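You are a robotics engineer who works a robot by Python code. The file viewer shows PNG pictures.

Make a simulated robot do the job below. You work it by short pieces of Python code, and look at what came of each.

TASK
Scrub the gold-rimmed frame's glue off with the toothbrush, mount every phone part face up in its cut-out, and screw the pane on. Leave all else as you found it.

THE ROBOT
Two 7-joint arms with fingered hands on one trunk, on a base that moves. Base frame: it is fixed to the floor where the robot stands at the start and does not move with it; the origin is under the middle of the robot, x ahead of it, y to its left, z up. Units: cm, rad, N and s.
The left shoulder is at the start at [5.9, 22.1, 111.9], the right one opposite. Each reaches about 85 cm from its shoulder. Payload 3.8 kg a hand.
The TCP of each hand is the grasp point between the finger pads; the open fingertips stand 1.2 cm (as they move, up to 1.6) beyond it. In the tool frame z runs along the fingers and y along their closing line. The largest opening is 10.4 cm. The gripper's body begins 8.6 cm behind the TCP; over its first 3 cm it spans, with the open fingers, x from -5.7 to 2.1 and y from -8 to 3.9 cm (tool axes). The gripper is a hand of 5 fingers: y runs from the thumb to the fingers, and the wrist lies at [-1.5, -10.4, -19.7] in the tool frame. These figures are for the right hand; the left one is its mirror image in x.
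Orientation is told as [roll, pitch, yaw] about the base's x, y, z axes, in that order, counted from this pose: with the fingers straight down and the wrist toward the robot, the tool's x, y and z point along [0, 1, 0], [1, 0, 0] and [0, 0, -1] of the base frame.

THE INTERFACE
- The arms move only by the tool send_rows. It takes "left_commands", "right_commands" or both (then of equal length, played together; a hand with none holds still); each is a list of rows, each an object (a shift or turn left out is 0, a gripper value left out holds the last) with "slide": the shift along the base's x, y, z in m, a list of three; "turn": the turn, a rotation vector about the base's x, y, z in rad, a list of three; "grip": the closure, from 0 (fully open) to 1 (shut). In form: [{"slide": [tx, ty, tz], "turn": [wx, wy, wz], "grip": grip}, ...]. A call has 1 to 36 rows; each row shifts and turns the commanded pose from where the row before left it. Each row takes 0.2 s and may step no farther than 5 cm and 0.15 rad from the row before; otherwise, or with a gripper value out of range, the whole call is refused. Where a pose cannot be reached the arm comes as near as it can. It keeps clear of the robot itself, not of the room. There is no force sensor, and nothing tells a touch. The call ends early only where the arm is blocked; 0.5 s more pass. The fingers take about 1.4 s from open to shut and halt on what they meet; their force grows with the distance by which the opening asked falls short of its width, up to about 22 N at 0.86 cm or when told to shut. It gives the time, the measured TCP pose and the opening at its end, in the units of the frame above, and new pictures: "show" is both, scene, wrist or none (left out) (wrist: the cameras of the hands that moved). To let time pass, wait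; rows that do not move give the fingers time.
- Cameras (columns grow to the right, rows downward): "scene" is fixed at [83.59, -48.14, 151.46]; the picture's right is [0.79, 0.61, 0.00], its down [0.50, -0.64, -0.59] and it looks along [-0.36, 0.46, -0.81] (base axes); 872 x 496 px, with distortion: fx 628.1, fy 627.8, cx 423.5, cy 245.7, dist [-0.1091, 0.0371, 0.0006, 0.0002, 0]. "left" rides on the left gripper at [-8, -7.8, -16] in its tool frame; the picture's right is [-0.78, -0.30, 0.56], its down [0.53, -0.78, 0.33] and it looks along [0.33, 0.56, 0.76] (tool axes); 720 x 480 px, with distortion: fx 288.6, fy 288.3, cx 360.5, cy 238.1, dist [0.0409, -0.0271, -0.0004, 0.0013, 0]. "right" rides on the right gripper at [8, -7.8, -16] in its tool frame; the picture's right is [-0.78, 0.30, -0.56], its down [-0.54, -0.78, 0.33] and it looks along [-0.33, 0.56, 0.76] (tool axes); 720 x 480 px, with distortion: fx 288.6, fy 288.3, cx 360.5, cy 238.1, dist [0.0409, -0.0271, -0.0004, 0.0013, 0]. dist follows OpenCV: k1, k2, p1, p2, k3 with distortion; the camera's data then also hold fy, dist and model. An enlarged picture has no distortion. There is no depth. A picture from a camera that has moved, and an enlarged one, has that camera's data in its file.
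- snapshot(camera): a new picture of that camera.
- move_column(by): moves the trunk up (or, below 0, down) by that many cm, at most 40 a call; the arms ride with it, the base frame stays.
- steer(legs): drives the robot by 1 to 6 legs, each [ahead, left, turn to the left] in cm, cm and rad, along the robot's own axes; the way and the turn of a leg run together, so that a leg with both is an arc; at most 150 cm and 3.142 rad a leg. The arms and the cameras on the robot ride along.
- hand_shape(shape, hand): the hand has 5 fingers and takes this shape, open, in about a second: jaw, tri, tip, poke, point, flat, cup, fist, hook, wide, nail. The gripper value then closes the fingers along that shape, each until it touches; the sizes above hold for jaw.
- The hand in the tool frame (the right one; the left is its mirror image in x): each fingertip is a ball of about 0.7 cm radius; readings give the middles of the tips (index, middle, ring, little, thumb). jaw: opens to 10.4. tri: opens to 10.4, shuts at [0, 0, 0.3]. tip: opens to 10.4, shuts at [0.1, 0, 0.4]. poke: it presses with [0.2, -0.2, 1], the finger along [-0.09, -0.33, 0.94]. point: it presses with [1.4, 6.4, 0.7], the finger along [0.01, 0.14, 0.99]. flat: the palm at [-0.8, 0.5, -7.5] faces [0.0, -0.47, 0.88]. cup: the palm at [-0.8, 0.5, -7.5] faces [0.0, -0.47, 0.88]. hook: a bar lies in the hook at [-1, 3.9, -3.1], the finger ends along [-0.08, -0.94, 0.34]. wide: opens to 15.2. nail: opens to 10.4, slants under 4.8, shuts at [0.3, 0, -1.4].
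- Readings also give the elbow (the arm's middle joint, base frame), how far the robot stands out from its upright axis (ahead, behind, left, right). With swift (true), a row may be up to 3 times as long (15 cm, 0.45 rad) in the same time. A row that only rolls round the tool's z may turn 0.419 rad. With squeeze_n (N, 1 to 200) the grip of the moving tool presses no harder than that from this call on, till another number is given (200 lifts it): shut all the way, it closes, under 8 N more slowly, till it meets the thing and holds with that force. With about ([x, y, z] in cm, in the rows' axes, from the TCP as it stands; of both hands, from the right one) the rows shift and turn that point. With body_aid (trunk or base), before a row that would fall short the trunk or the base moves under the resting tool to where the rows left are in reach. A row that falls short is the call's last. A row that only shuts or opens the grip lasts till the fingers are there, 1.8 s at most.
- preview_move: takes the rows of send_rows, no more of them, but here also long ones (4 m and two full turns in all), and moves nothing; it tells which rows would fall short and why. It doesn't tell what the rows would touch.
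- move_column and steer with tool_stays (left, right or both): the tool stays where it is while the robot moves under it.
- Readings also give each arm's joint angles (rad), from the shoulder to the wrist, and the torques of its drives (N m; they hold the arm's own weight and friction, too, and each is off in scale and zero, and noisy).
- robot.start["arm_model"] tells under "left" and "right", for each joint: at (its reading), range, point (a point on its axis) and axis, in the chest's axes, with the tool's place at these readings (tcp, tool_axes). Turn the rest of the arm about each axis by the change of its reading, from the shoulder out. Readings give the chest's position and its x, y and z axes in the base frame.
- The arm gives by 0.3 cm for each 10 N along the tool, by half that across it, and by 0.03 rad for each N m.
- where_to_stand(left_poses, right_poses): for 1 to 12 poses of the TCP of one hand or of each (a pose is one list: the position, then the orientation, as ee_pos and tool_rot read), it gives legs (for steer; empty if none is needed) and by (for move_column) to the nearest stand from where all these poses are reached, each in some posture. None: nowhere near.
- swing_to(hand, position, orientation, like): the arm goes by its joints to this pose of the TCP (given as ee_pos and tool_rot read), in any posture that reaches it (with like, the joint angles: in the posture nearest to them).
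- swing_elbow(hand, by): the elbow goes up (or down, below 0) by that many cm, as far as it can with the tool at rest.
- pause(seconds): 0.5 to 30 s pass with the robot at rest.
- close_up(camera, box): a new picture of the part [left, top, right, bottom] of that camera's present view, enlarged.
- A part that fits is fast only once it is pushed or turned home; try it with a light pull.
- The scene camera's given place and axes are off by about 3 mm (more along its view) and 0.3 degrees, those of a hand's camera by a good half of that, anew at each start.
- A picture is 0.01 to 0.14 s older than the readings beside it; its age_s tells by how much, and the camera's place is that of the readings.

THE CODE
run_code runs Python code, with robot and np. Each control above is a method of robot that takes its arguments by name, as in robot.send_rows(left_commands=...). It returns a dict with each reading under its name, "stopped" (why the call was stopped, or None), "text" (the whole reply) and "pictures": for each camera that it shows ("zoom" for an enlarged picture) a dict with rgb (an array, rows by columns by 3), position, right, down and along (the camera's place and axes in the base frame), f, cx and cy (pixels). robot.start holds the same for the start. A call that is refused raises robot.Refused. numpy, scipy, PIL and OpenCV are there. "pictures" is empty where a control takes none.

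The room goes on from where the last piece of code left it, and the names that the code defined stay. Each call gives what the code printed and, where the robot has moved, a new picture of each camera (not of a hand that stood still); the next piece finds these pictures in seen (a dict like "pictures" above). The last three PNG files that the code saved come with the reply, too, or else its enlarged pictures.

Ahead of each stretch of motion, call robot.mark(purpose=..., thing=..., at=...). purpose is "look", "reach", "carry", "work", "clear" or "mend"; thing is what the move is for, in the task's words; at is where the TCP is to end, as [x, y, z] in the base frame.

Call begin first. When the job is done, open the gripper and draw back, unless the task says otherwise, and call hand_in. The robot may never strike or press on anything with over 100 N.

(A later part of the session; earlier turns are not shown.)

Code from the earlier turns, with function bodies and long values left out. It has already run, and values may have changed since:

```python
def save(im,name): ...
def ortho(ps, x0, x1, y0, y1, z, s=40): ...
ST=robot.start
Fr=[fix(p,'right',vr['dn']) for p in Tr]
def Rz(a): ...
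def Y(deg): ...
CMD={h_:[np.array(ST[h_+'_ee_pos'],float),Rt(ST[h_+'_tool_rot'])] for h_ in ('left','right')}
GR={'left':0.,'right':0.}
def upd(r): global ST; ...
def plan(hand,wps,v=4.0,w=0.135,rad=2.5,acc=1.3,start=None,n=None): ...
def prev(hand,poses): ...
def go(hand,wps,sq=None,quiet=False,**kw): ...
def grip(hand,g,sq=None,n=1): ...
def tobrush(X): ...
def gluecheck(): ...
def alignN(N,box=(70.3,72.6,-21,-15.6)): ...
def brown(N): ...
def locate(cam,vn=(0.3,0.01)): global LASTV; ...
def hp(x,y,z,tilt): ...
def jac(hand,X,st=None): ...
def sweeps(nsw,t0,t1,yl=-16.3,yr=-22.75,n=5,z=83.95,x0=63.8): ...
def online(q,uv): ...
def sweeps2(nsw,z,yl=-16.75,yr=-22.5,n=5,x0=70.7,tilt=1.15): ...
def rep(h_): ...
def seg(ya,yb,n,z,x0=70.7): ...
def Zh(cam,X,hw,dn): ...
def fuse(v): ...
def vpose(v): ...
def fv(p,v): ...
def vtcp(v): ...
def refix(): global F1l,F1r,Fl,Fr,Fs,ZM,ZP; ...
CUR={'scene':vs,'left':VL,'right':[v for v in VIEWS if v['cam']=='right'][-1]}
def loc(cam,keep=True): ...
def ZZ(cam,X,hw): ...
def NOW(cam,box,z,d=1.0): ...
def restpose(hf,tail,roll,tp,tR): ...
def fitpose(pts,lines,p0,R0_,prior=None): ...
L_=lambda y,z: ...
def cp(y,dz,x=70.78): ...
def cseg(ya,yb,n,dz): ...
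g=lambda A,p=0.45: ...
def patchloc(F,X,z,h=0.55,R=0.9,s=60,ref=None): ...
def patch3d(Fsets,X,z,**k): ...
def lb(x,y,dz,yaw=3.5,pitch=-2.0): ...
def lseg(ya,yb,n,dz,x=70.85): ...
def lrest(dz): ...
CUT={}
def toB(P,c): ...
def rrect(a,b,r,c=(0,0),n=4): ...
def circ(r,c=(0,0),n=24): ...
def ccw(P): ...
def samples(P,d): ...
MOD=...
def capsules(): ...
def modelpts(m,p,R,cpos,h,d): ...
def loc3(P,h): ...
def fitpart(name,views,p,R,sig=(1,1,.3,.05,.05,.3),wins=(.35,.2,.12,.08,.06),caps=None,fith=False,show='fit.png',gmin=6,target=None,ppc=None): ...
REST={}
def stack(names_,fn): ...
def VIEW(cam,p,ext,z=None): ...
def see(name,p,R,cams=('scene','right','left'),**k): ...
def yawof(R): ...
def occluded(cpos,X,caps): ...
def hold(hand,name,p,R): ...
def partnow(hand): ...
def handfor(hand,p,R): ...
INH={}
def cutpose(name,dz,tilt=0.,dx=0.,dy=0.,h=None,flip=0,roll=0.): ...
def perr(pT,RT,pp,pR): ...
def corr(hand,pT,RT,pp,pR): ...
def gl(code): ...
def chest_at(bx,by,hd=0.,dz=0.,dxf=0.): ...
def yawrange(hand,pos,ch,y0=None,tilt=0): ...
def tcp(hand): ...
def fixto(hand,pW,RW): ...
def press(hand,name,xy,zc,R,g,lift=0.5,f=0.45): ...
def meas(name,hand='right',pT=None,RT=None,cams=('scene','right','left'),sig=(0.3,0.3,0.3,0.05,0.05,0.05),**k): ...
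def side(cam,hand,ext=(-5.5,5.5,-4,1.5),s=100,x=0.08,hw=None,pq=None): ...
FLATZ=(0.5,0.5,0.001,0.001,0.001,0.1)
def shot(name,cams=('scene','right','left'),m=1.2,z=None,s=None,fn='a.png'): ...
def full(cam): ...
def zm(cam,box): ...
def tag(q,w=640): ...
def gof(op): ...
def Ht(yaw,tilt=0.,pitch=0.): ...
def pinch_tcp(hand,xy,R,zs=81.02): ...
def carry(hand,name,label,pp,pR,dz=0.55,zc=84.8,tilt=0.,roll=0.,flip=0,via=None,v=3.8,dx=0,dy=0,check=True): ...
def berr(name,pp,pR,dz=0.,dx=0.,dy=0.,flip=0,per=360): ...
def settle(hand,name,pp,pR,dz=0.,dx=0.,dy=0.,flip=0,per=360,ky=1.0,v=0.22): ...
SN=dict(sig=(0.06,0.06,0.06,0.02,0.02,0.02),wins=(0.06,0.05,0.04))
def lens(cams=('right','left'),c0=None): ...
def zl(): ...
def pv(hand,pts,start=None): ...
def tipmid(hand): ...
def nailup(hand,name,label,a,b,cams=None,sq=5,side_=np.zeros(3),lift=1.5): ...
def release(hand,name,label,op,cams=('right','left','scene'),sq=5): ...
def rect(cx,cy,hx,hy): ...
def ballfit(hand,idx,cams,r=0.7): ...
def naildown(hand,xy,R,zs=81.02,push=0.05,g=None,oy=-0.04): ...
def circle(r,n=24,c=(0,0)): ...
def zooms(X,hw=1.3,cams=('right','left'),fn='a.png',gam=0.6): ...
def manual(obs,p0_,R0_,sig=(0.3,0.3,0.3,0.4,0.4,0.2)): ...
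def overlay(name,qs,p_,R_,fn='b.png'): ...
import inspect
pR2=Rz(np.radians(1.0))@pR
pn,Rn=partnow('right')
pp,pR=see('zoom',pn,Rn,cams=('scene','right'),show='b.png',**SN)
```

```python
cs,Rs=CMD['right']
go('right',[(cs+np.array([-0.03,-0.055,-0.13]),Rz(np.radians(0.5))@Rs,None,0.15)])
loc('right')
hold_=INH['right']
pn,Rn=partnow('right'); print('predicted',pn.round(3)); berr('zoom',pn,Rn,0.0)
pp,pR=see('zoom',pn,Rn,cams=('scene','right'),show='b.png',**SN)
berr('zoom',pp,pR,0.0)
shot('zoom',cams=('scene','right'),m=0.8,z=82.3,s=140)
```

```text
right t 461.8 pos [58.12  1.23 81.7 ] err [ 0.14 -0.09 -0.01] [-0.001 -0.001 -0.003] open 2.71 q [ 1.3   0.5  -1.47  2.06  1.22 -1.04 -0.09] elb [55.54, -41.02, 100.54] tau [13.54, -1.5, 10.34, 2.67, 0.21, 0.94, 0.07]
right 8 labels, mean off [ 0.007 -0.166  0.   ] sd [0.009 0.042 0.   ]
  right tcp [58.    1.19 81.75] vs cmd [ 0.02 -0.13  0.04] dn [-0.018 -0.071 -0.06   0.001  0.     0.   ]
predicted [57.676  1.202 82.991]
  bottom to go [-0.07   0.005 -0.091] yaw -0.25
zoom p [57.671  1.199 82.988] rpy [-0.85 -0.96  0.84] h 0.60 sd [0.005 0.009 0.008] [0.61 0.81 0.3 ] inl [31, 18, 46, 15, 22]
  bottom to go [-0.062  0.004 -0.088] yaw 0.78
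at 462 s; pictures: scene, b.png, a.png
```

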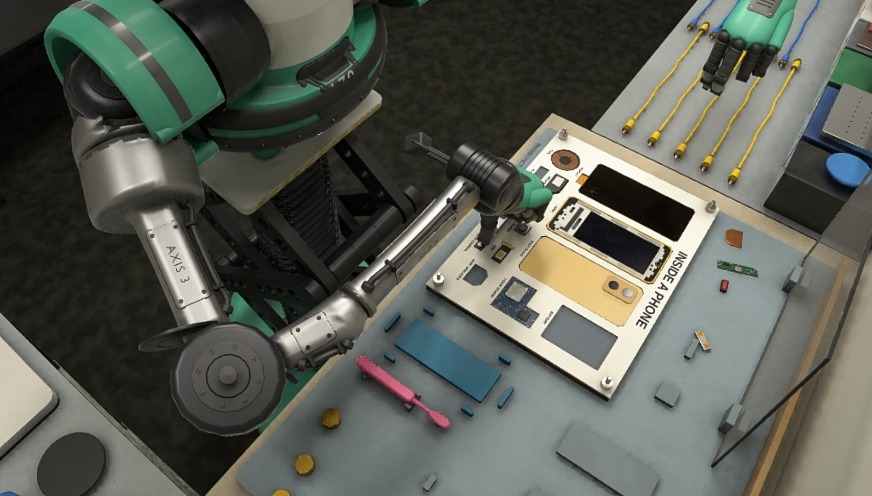

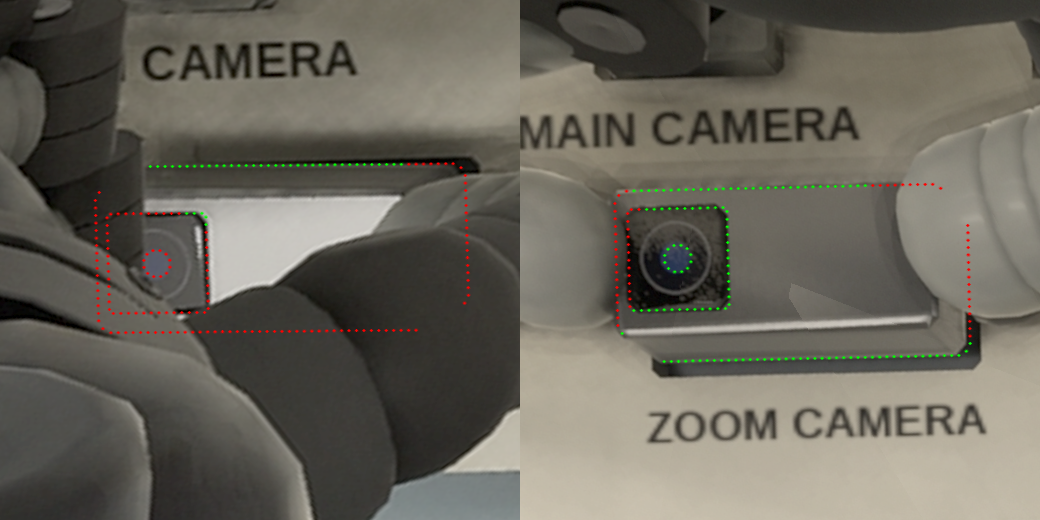

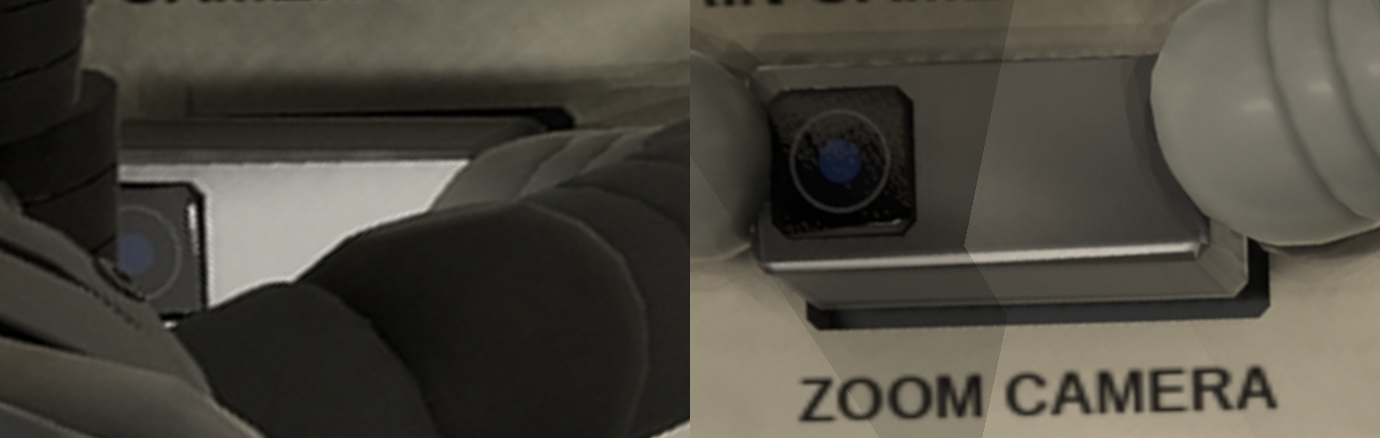

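```python
cs,Rs=CMD['right']
go('right',[(cs+np.array([-0.085,0.0,-0.04]),Rs,None,0.15)])
loc('right')
pn,Rn=partnow('right'); print('predicted',pn.round(3)); berr('zoom',pn,Rn,0.0)
pp,pR=see('zoom',pn,Rn,cams=('scene','right'),show=None,**SN)
berr('zoom',pp,pR,0.0)
shot('zoom',cams=('scene','right'),m=0.8,z=82.3,s=140)
```

```text
right t 462.3 pos [57.98  1.3  81.77] err [ 0.09 -0.02  0.1 ] [-0.001 -0.001 -0.003] open 2.71 q [ 1.3   0.5  -1.47  2.06  1.22 -1.04 -0.09] elb [55.54, -41.02, 100.54] tau [13.3, -1.49, 10.17, 3.22, 0.29, 1.03, 0.07]
right 8 labels, mean off [-0.055  0.008  0.   ] sd [0.014 0.026 0.   ]
  right tcp [57.9   1.22 81.71] vs cmd [ 0.01 -0.1   0.04] dn [-0.047  0.034 -0.051 -0.     0.     0.   ]
predicted [57.574  1.227 82.952]
  bottom to go [ 0.032 -0.021 -0.052] yaw -0.27
zoom p [57.583  1.24  82.893] rpy [-0.01 -1.01  0.14] h 0.60 sd [0.005 0.009 0.008] [0.51 0.75 0.23] inl [40, 16, 26, 8, 31]
  bottom to go [ 0.026 -0.046  0.007] yaw 1.48
at 462 s; pictures: scene, a.png
```

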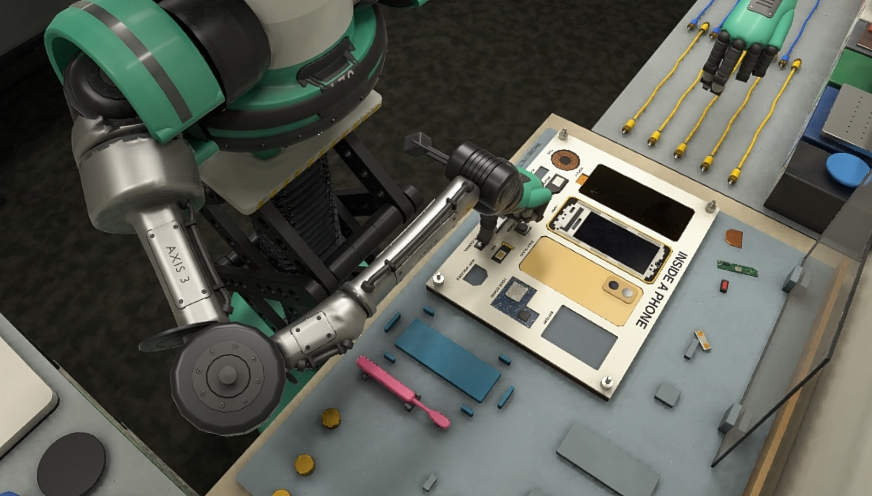

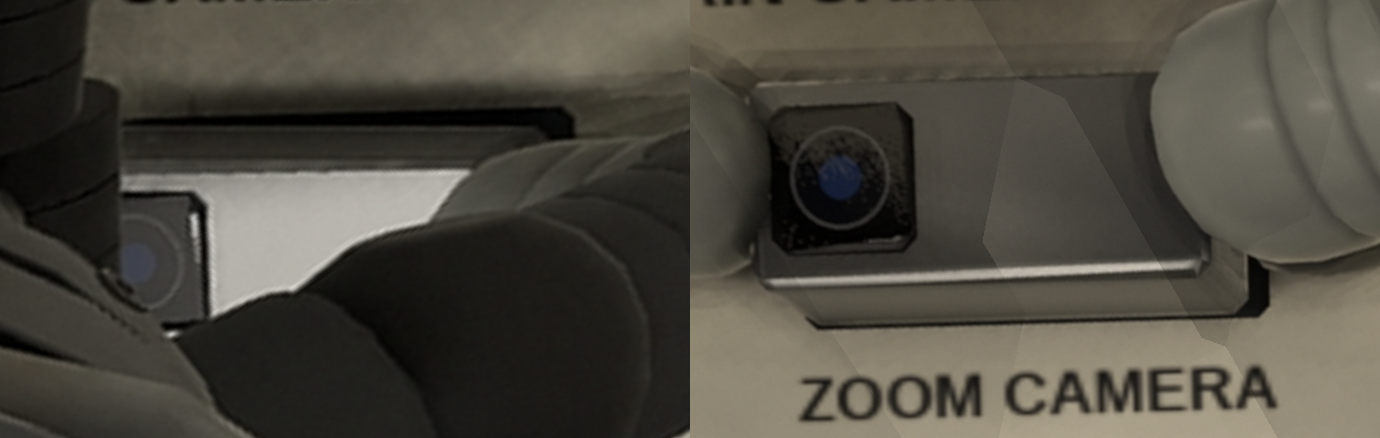

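```python
release('right','zoom','zoom camera',3.3,cams=('right','scene'))
```

```text
right t 463.4 pos [57.98  1.3  81.75] err [ 0.09 -0.02  0.08] [ 0.002 -0.001 -0.002] open 3.36 q [ 1.3   0.5  -1.47  2.06  1.22 -1.04 -0.09] elb [55.7, -40.81, 100.63] tau [13.37, -1.28, 10.37, 2.7, 0.21, 0.99, 0.04]
tips [[0.24, 2.3, -1.48], [-0.92, -0.23, -5.69], [-2.57, -0.55, -6.35], [-3.66, -0.53, -6.94], [0.22, -2.48, -1.49]]
right 7 labels, mean off [-0.055  0.009  0.   ] sd [0.014 0.027 0.   ]
  right tcp [57.9   1.23 81.68] vs cmd [ 0.01 -0.09  0.01] dn [-0.044  0.03  -0.03  -0.     0.     0.   ]
at 463 s; pictures: scene, right, a.png
```

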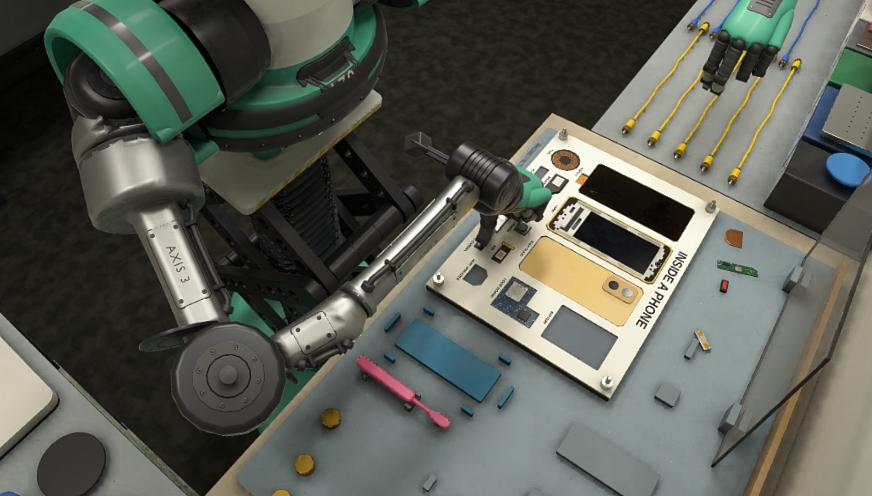

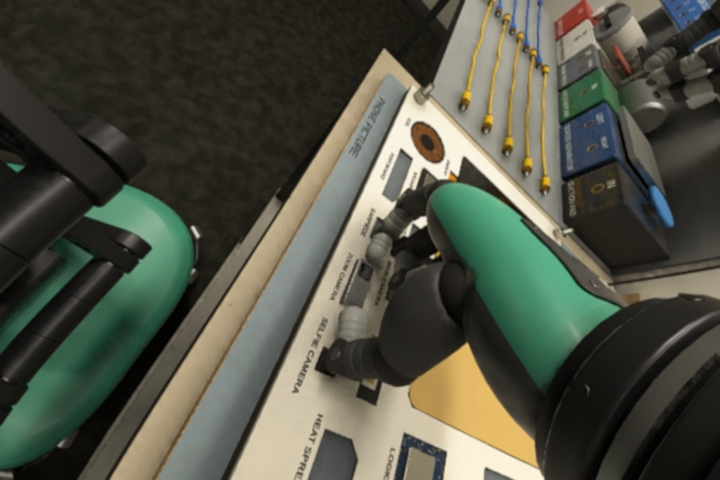

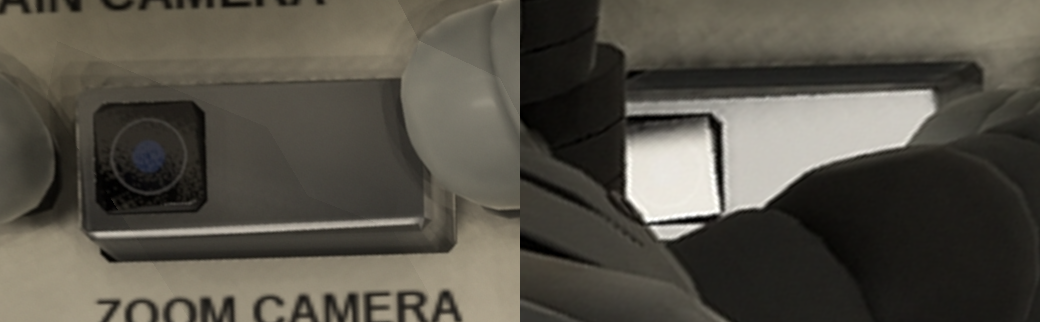

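```python
pT,RT=cutpose('zoom',-0.3)
a,b=see('zoom',pT+[0,0,0.1],RT,cams=('scene','right'),sig=(0.15,0.15,0.2,0.1,0.1,0.05),wins=(0.2,0.12,0.08,0.05),show='b.png')
qs=zooms(pT,2.4,cams=('right','scene'))
```

```text
zoom p [57.644  1.184 82.701] rpy [-0.72  3.3   1.94] h 0.60 sd [0.005 0.008 0.008] [0.44 0.76 0.21] inl [47, 17, 21, 12, 54]
at 463 s; pictures: b.png, a.png
```

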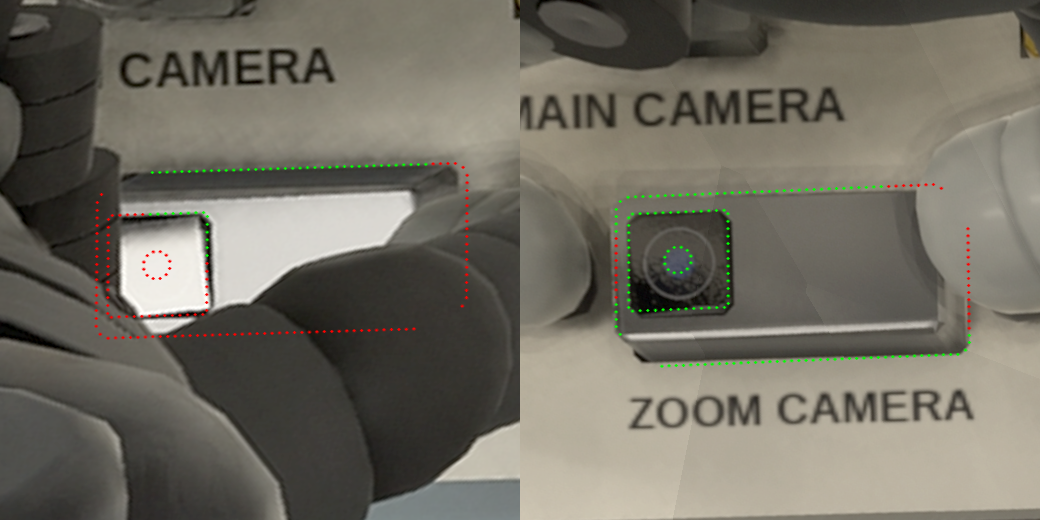

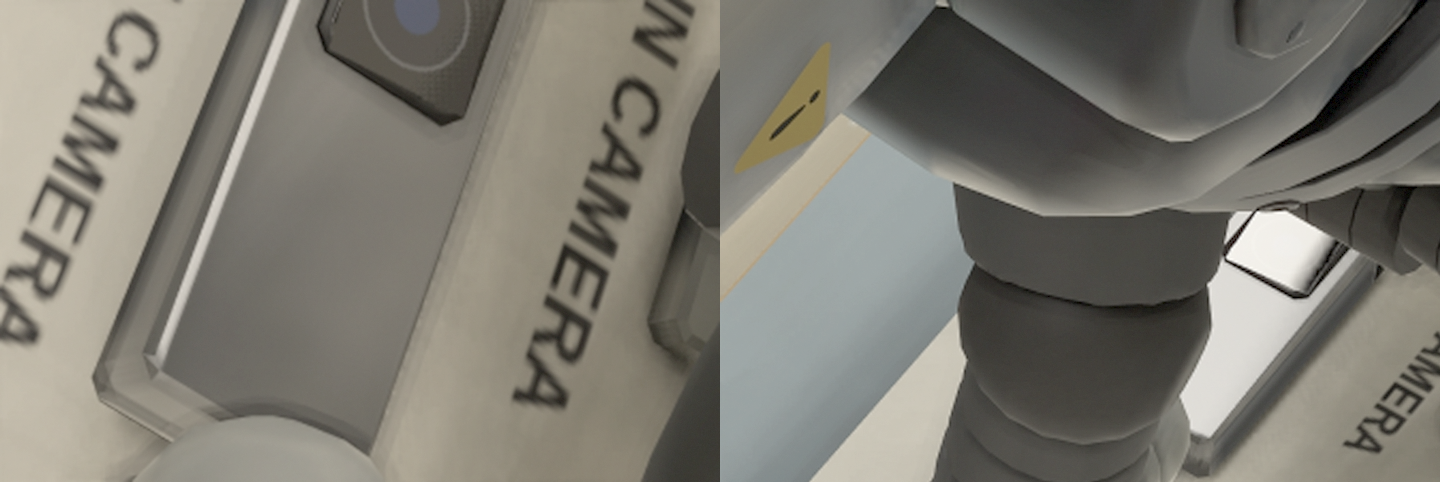

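```python
cs,Rs=CMD['right']
robot.mark(purpose='clear',thing='zoom camera',at=[59.0,-1.5,87.0])
go('right',[(cs+np.array([0,0,1.5]),Rs,None,1.0),(cs+np.array([1.0,-2.5,5.0]),Rz(np.radians(-10))@Rs,None,2.5)],rad=0.8)
loc('right')
a,b=see('zoom',pT+[0,0,0.05],RT,cams=('scene','right','left'),sig=(0.15,0.15,0.2,0.1,0.1,0.05),wins=(0.15,0.12,0.08,0.05),show='b.png')
qs=zooms(pT,2.8,cams=('right','left'))
```

```text
right t 464.8 pos [58.89 -1.42 86.61] err [-0.   -0.24 -0.06] [ 0.005 -0.004  0.002] open 3.2 q [ 1.35  0.59 -1.38  2.18  1.21 -1.12  0.12] elb [55.38, -43.29, 102.75] tau [13.92, -1.25, 10.22, 2.08, 0.17, 0.89, -0.05]
right 13 labels, mean off [-0.036  0.136  0.   ] sd [0.017 0.03  0.   ]
  right tcp [58.88 -1.31 86.68] vs cmd [-0.02 -0.13  0.  ] dn [ 0.02  -0.006 -0.07  -0.     0.     0.001]
zoom p [57.612  1.183 82.663] rpy [ 0.58 -0.47  1.77] h 0.60 sd [0.003 0.004 0.004] [0.18 0.5  0.13] inl [120, 22, 22, 76, 5, 50, 106]
at 465 s; pictures: scene, right, b.png, a.png
```

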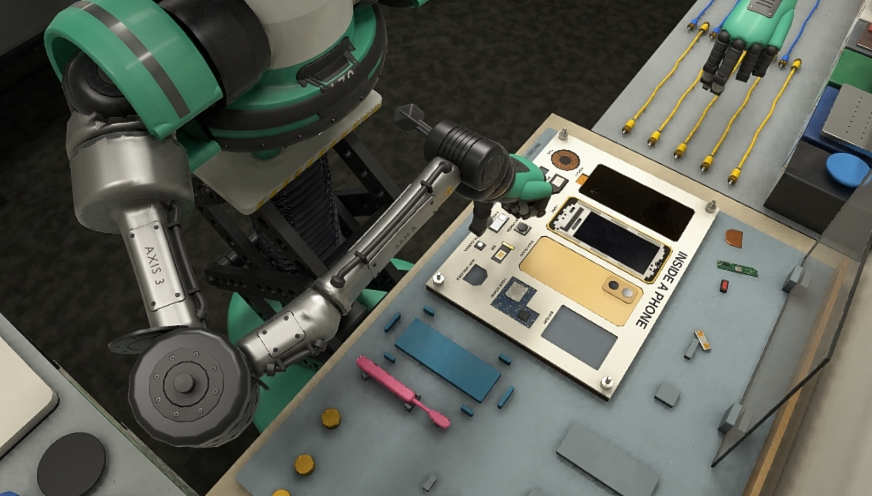

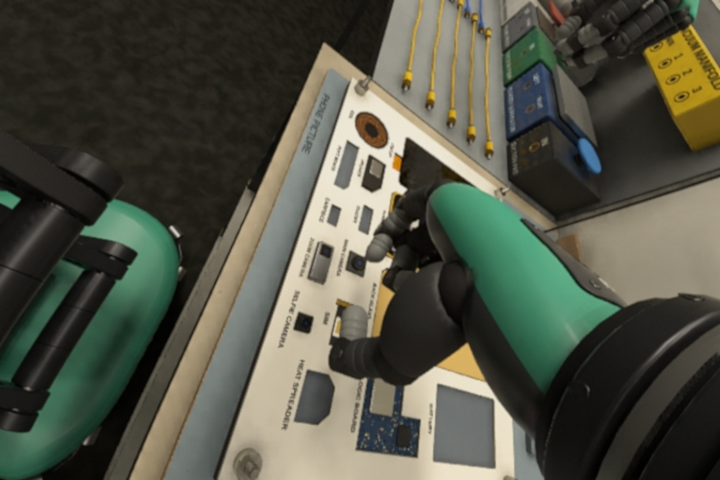

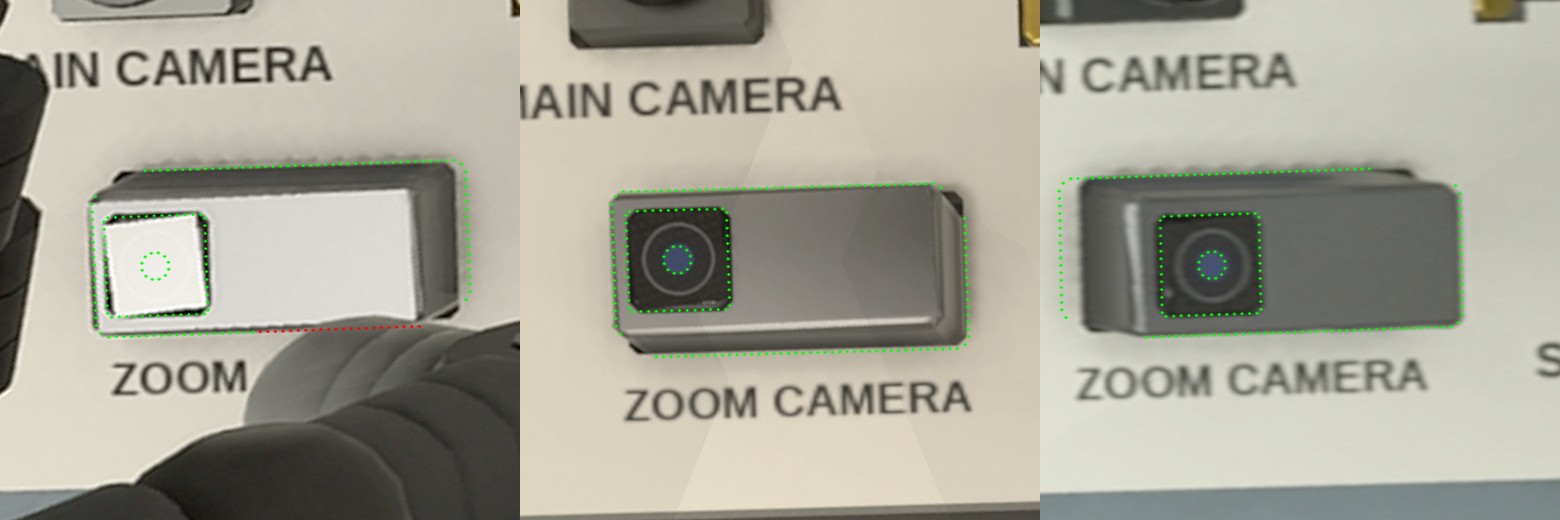

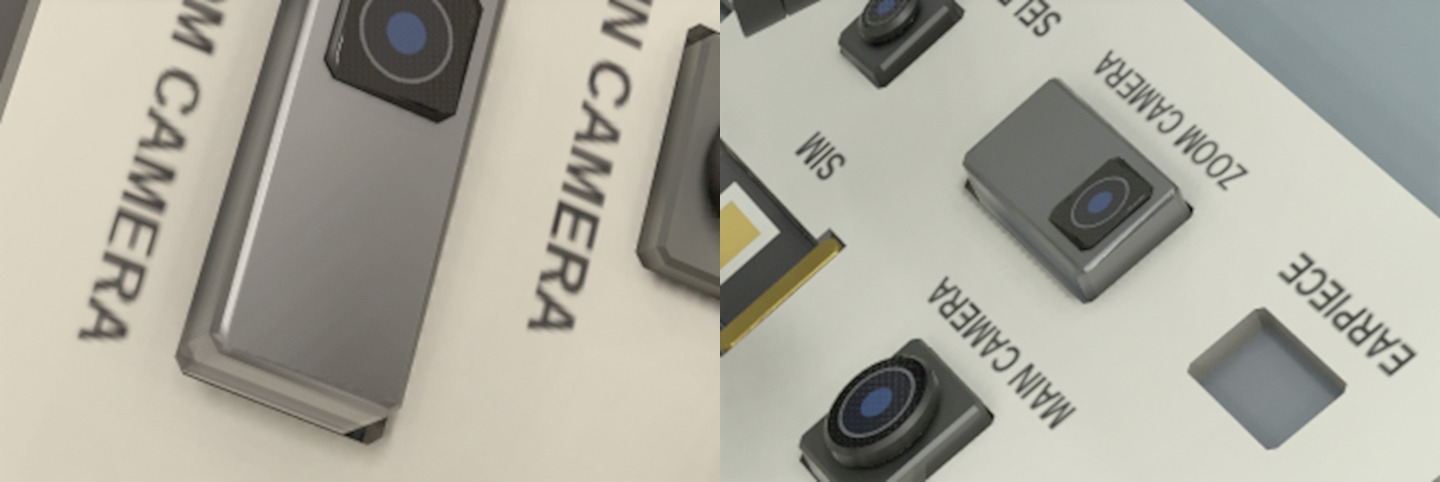

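```python
MOD['battery']['H']=0.45
p_,R_=REST['battery']
bx=(86,103,-46,-28)
im=ortho(NOW('scene',bx,82.14),*bx,82.14,s=50)
save(im,'a.png')
a,b=see('battery',p_,R_,cams=('scene',),sig=FLATZ,show='b.png')
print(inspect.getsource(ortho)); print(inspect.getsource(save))
```

```text
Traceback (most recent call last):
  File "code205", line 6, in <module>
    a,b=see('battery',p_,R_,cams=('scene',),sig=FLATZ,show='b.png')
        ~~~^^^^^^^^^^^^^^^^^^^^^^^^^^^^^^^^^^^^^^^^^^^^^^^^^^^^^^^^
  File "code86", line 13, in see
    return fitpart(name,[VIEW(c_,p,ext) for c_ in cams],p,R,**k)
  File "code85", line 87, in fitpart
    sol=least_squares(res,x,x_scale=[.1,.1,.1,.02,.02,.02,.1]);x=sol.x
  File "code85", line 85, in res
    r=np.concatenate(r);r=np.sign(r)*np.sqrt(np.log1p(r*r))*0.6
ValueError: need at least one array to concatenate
at 465 s; pictures: a.png
```

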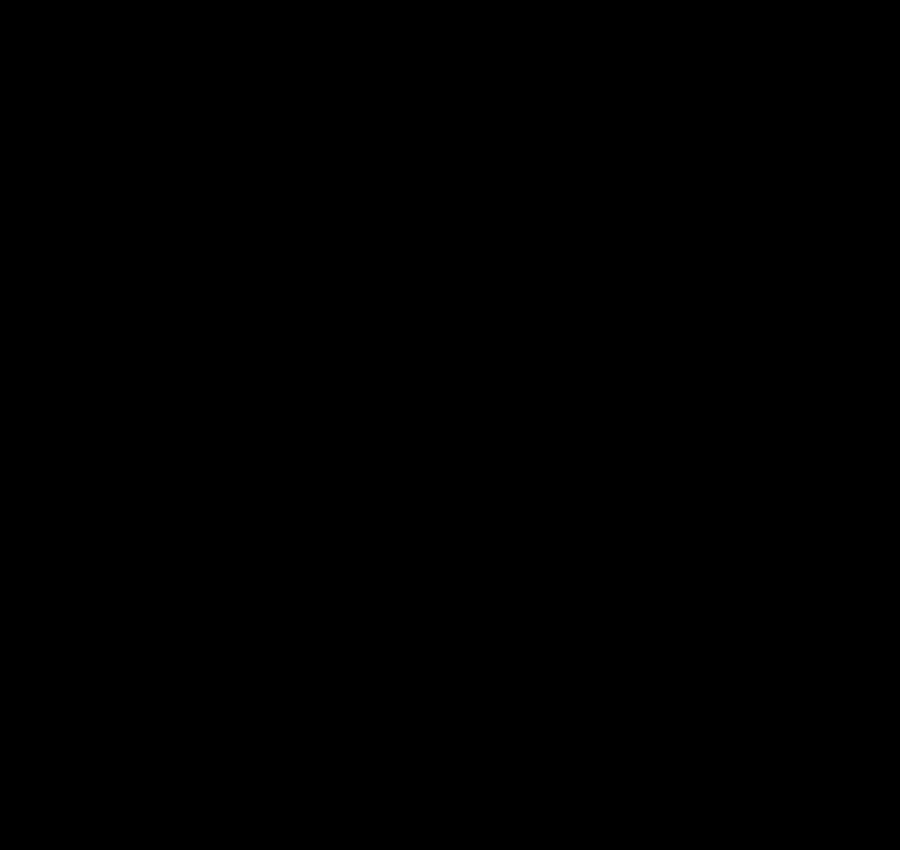

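```python
ims=[]
for F in (Fr,F1r):
    try: ims.append(ortho(F,*bx,82.14,s=40))
    except Exception as e: print(e)
save(np.hstack(ims),'a.png')
print([np.round(F[0]['position'],1) for F in (Fr,F1r)])
for yaw in (1.2,):
    print(pv('right',[((70,-15,90),Y(50)),((90,-36,90),Y(yaw)),((93.4,-37.4,82.3),Y(yaw))]))
print(ST['right_elbow'] if 'right_elbow' in ST else [k for k in ST])
```

```text
[array([ 33.6, -25.9, 117.8]), array([ 49.1, -26. , 117.8])]
every row is in reach
[55.38, -43.29, 102.75]
at 465 s; pictures: scene, a.png
```

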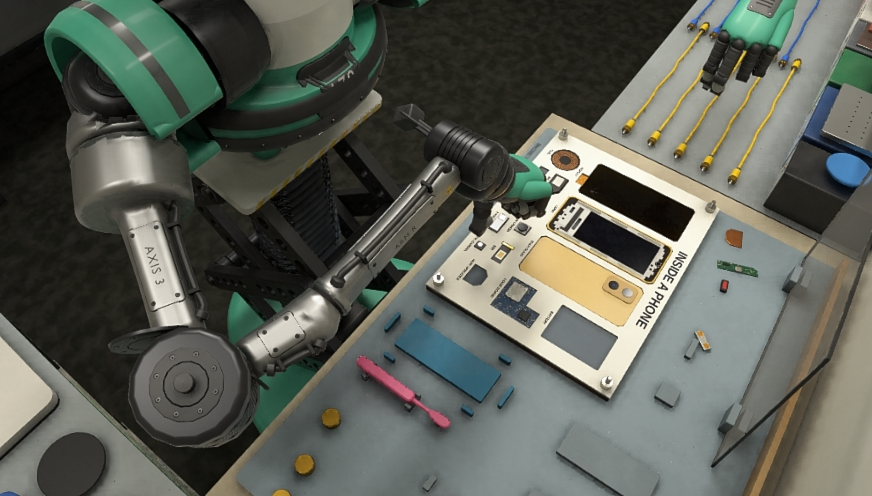

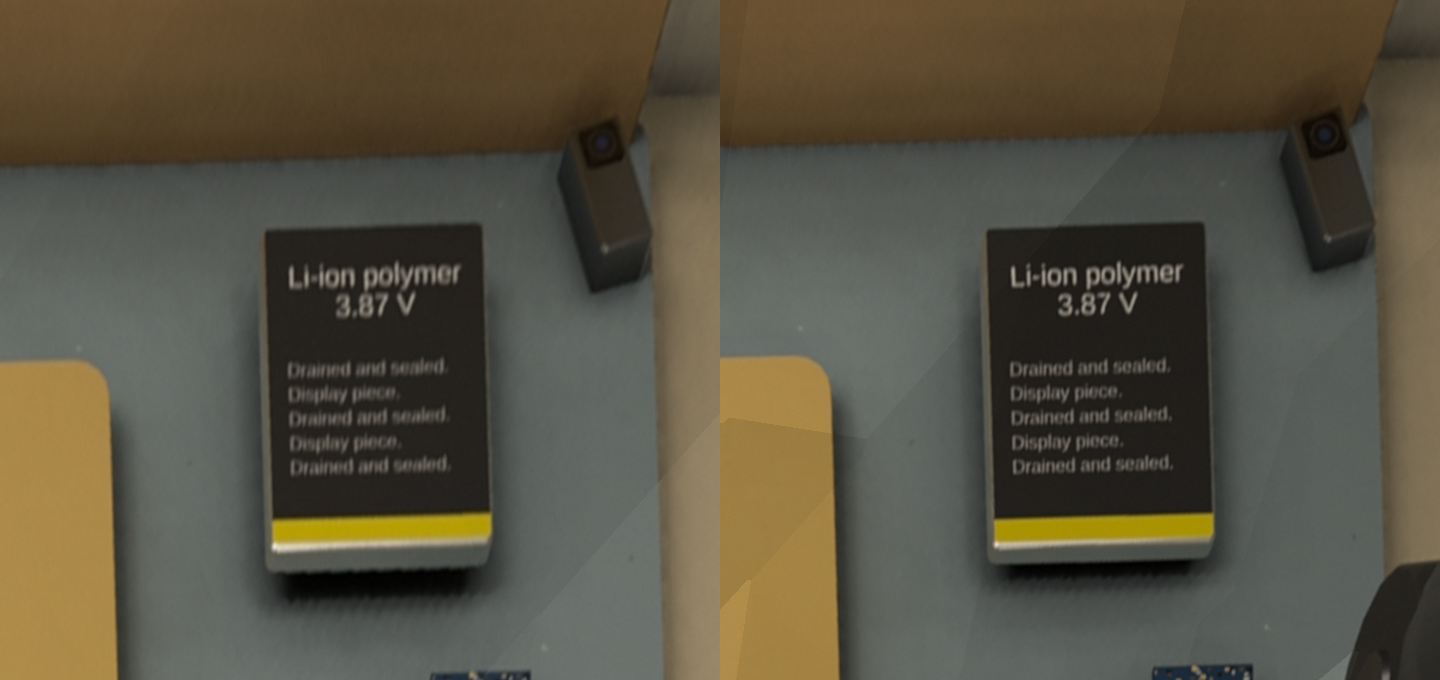

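```python
BAT=np.array([93.42,-37.45,82.14]); RBAT=Rz(np.radians(1.2))
gp=BAT+RBAT@np.array([0,1.2,0]); 
tgt=np.array([gp[0]-0.3,gp[1],85.0])
robot.mark(purpose='reach',thing='battery',at=[float(gp[0]),float(gp[1]),82.4])
upd(robot.hand_shape(shape='tri',hand='right')); GR['right']=0.0
wps=[(np.array([70,-15,90.]),Y(50),gof(9.3),4.5),(np.array([89.5,-34.5,89.]),Y(1.2),gof(9.1),4.5),(tgt,Y(1.2),gof(9.1),2.0)]
print(prev('right',plan('right',wps)))
go('right',wps,rad=4)
print(ST['right_fingertips'])
loc('right')
a,b=see('battery',BAT,RBAT,cams=('right',),sig=FLATZ,show='b.png')
```

```text
every row is in reach
right t 469.9 pos [ 93.15 -36.57  85.01] err [ 0.06 -0.32  0.01] [-0.003 -0.001  0.004] open 8.98 q [ 1.38  0.83 -1.22  1.31  1.02 -0.99  0.49] elb [51.65, -49.62, 105.13] tau [18.06, 1.08, 10.99, 2.31, -0.19, 1.09, 0.06]
[[0.95, 5.28, 0.45], [-0.8, 5.35, 0.43], [-2.57, -0.7, -5.62], [-3.57, -0.71, -6.18], [0.09, -5.42, 0.23]]
right no labels
  right tcp [ 93.11 -36.55  85.04] vs cmd [ 0.01 -0.3   0.04] dn [0. 0. 0. 0. 0. 0.]
battery p [ 93.297 -37.719  82.14 ] rpy [0.   0.03 1.54] h 0.45 sd [0.006 0.004 0.001] [0.06 0.06 0.1 ] inl [8, 0, 9, 7, 6, 19, 15, 16]
at 470 s; pictures: scene, right, b.png
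```

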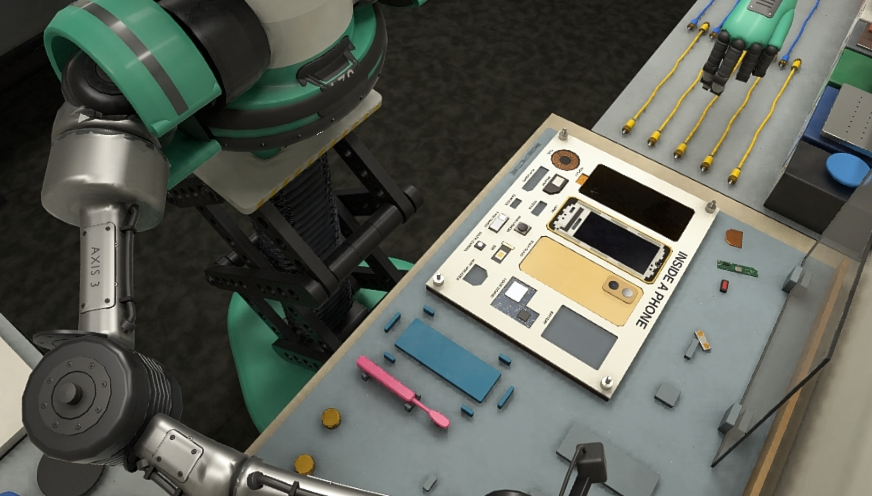

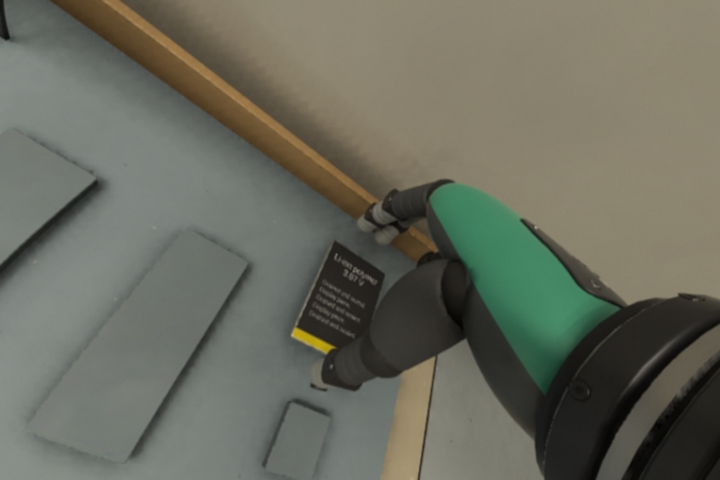

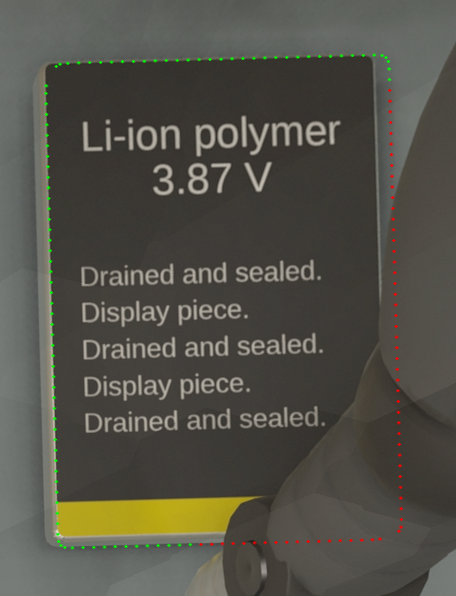

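```python
MOD['battery']['inner']=[(np.array([[3.95,2.73],[-3.38,2.73],[-3.38,-2.73],[3.95,-2.73]]),0.0)]
print(type(MOD['zoom']['inner'][0][0]),np.array(MOD['zoom']['inner'][0][0]).shape)
a,b=see('battery',np.array([93.3,-37.5,82.14]),Rz(np.radians(1.5)),cams=('right',),sig=FLATZ,wins=(0.1,0.08,0.06),show='b.png')
gp=a+b@np.array([0.05,1.15,0]); gp[2]=82.33
RG=Ht(np.degrees(yawof(b)),0,1.2)
c_,R_=fixto('right',gp,RG)
t0=np.array(ST['right_joint torques'])
go('right',[(c_+[0,0,1.2],R_,gof(9.0),1.0),(c_,R_,gof(8.9),0.5)],rad=0.4)
print(np.round(np.array(ST['right_joint torques'])-t0,1))
loc('right')
a2,b2=see('battery',a,b,cams=('right',),sig=FLATZ,wins=(0.15,0.1,0.06),show='b.png')
pt,Qt=vtcp(CUR['right']); print('part in tool',(Qt.T@(a2-pt)).round(2))
save(side('right','right',ext=(-7,7,-3,2),s=90,x=0.9),'a.png')
```

```text
<class 'numpy.ndarray'> (4, 2)
battery p [ 93.315 -37.502  82.14 ] rpy [0.01 0.02 1.53] h 0.45 sd [0.005 0.003 0.001] [0.06 0.05 0.07] inl [15, 11, 0, 23, 21, 33, 13, 11, 26]
right t 471.1 pos [ 93.41 -36.16  82.24] err [ 0.09 -0.11 -0.05] [-0.001 -0.002 -0.002] open 8.78 q [ 1.32  0.82 -1.22  1.28  0.98 -0.92  0.52] elb [51.9, -48.92, 103.87] tau [18.46, 1.34, 10.73, 2.16, -0.17, 1.07, 0.08]
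[ 0.4  0.3 -0.3 -0.1  0.  -0.   0. ]
right no labels
  right tcp [ 93.41 -36.11  82.24] vs cmd [ 0.08 -0.05 -0.04] dn [0. 0. 0. 0. 0. 0.]
battery p [ 93.296 -37.389  82.14 ] rpy [0.01 0.03 1.54] h 0.45 sd [0.006 0.003 0.001] [0.06 0.05 0.07] inl [6, 11, 0, 21, 17, 15, 15, 62]
part in tool [-1.28 -0.14  0.1 ]
at 471 s; pictures: scene, right, b.png, a.png
```

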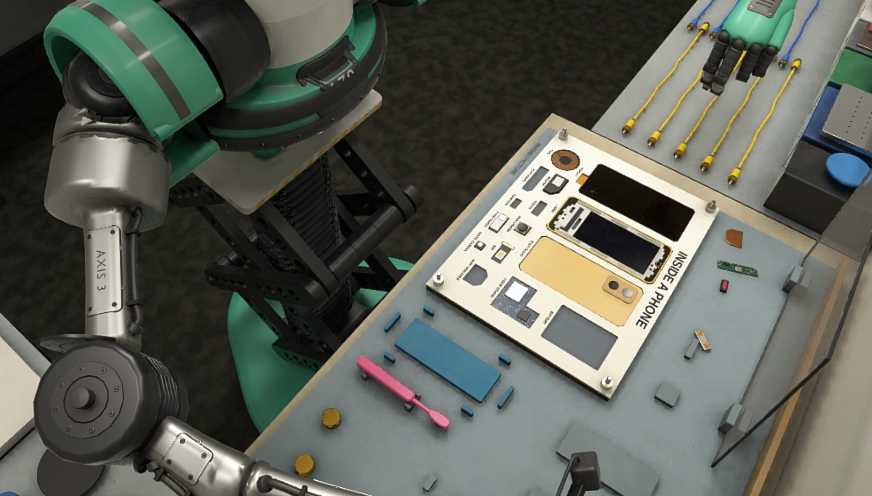

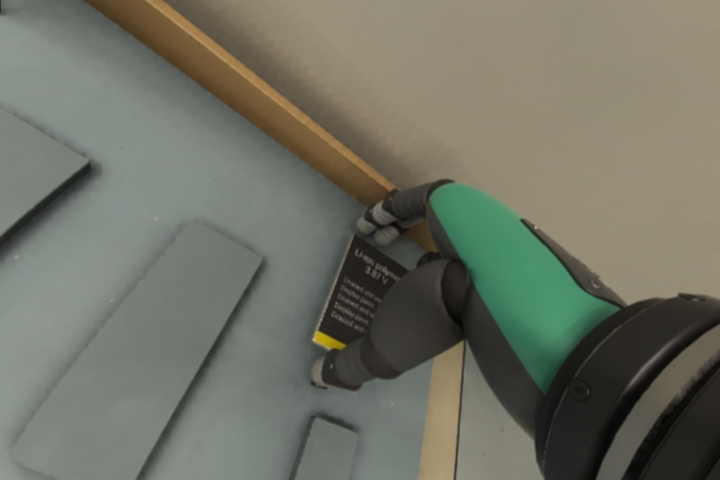

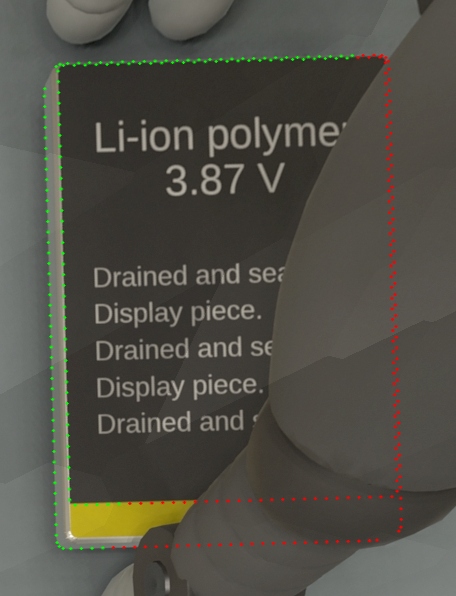

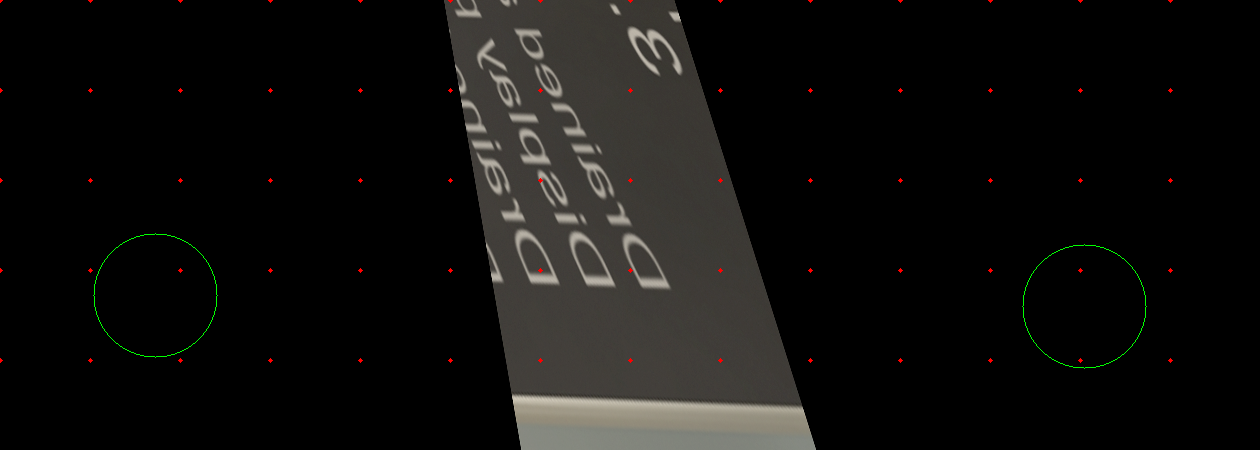

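```python
grip('right',1.0,sq=10)
loc('right')
a3,b3=see('battery',a2,b2,cams=('right',),sig=(0.3,0.3,0.05,0.02,0.02,0.05),wins=(0.2,0.12,0.08,0.06),show='a.png')
hold('right','battery',a3,b3)
robot.mark(purpose='carry',thing='battery',at=[75.7,-6.2,83.2])
cs,Rs=CMD['right']
go('right',[(cs+[0,0,0.7],Rs,None,0.5),(cs+[-0.5,0.2,1.8],Rs,None,0.8)],rad=0.3)
print(ST['right_fingertips'])
pp,pR=meas('battery','right',cams=('right',),sig=(0.1,0.1,0.1,0.05,0.05,0.05),wins=(0.2,0.12,0.08,0.06),show='b.png')
```

```text
right t 472.2 pos [ 93.38 -36.15  82.27] err [ 0.06 -0.1  -0.02] [ 0.001 -0.002 -0.002] open 7.67 q [ 1.32  0.82 -1.22  1.29  0.98 -0.92  0.52] elb [51.9, -48.92, 103.87] tau [19.08, 1.42, 10.75, 2.15, -0.11, 0.95, -0.03]
tips [[0.84, 4.51, 0.42], [-0.9, 4.52, 0.38], [-2.54, -0.7, -5.79], [-3.57, -0.8, -6.46], [0.0, -4.6, 0.31]]
right no labels
  right tcp [ 93.38 -36.1   82.27] vs cmd [ 0.05 -0.05 -0.02] dn [0. 0. 0. 0. 0. 0.]
battery p [ 93.417 -37.399  82.147] rpy [0.42 0.26 1.11] h 0.45 sd [0.024 0.019 0.048] [0.49 0.32 0.15] inl [2, 14, 2, 21, 13, 20, 12, 1, 31]
right t 473.5 pos [ 92.94 -36.07  83.99] err [ 0.12 -0.22 -0.1 ] [ 0.002 -0.002 -0.004] open 7.48 q [ 1.34  0.84 -1.21  1.34  0.98 -0.96  0.53] elb [51.36, -49.54, 104.53] tau [19.13, 0.89, 11.15, 2.05, -0.09, 1.02, -0.02]
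[[0.83, 4.38, 0.38], [-0.9, 4.52, 0.38], [-2.5, -0.52, -6.52], [-3.66, -0.61, -6.96], [0.0, -4.6, 0.31]]
right no labels
  right tcp [ 92.95 -36.04  83.98] vs cmd [ 0.12 -0.19 -0.11] dn [0. 0. 0. 0. 0. 0.]
battery p [ 92.975 -37.335  83.874] rpy [2.6  0.64 0.96] h 0.45 sd [0.039 0.03  0.082] [0.64 0.5  0.22] inl [4, 15, 2, 21, 13, 20, 13, 2, 25]
 in hand:  to go [ 0.01  -0.006 -0.02 ] [-2.14 -0.44  0.17]
at 474 s; pictures: scene, right, a.png, b.png
```

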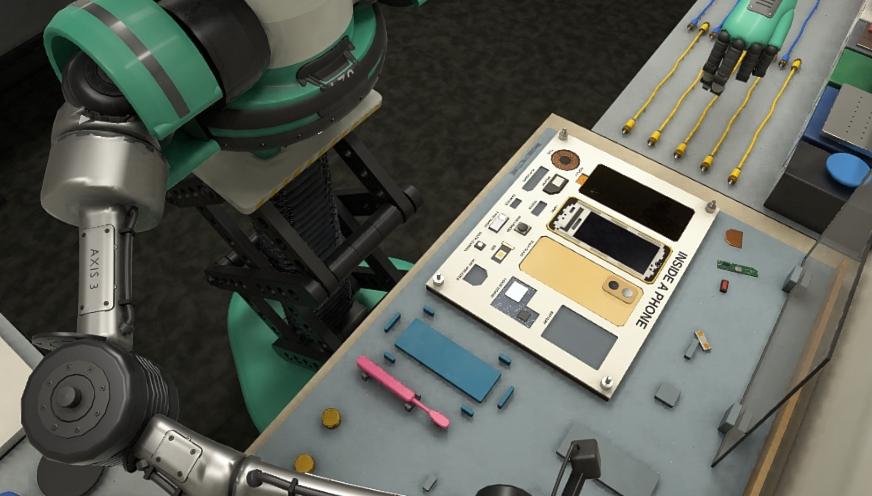

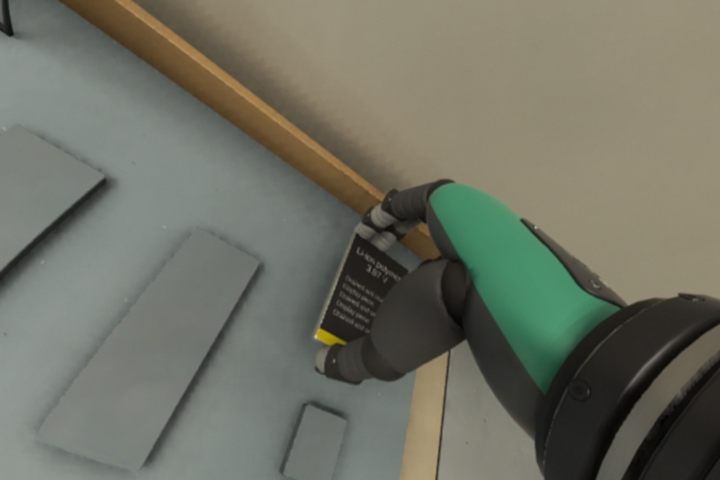

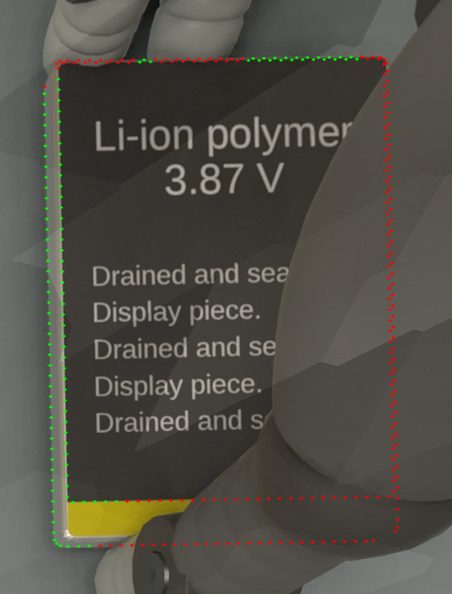

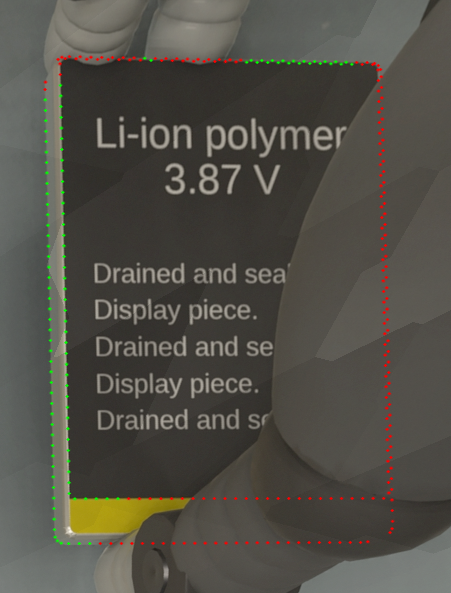

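```python
cs,Rs=CMD['right']
r_=carry('right','battery','battery',pp,pR,dz=1.3,zc=87.0,roll=14,dy=-0.07,via=[(np.array([87.0,-29.0,87.5]),Rs,None,3.5)],v=3.5)
pT,RT=r_
print(ST['right_fingertips'])
pp,pR=meas('battery','right',pT,RT,sig=(0.2,0.2,0.2,0.08,0.05,0.05),wins=(0.25,0.15,0.1,0.06),show='b.png')
berr('battery',pp,pR,0.55,dy=-0.07)
```

```text
every row is in reach
right t 476.9 pos [75.75 -6.4  84.51] err [ 0.23 -0.24  0.  ] [-0.003  0.    -0.003] open 7.47 q [ 1.26  0.57 -1.33  1.98  0.56 -1.36  1.41] elb [54.32, -43.03, 100.3] tau [15.0, -0.45, 10.91, 2.72, -0.53, 0.7, -0.09]
[[0.83, 4.38, 0.38], [-0.9, 4.52, 0.38], [-2.5, -0.52, -6.52], [-3.74, -0.51, -7.11], [0.0, -4.6, 0.31]]
right 4 labels, mean off [0.025 0.099 0.   ] sd [0.002 0.004 0.   ]
  right tcp [75.59 -6.22 84.51] vs cmd [ 0.07 -0.06  0.  ] dn [-0.059  0.043 -0.04  -0.    -0.001 -0.   ]
battery p [75.62  -7.445 84.16 ] rpy [14.39 -0.4   1.66] h 0.45 sd [0.004 0.003 0.003] [0.05 0.06 0.06] inl [34, 12, 55, 17, 25, 1, 19, 22, 12, 15, 39, 96, 13]
 in hand:  to go [ 0.01  -0.025 -0.004] [-0.71  0.53 -0.03]
 target:  to go [ 0.062 -0.149 -0.124] [-0.4   0.39 -0.04]
  bottom to go [ 0.063 -0.15  -0.874] yaw -0.04
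at 477 s; pictures: scene, right, b.png
```

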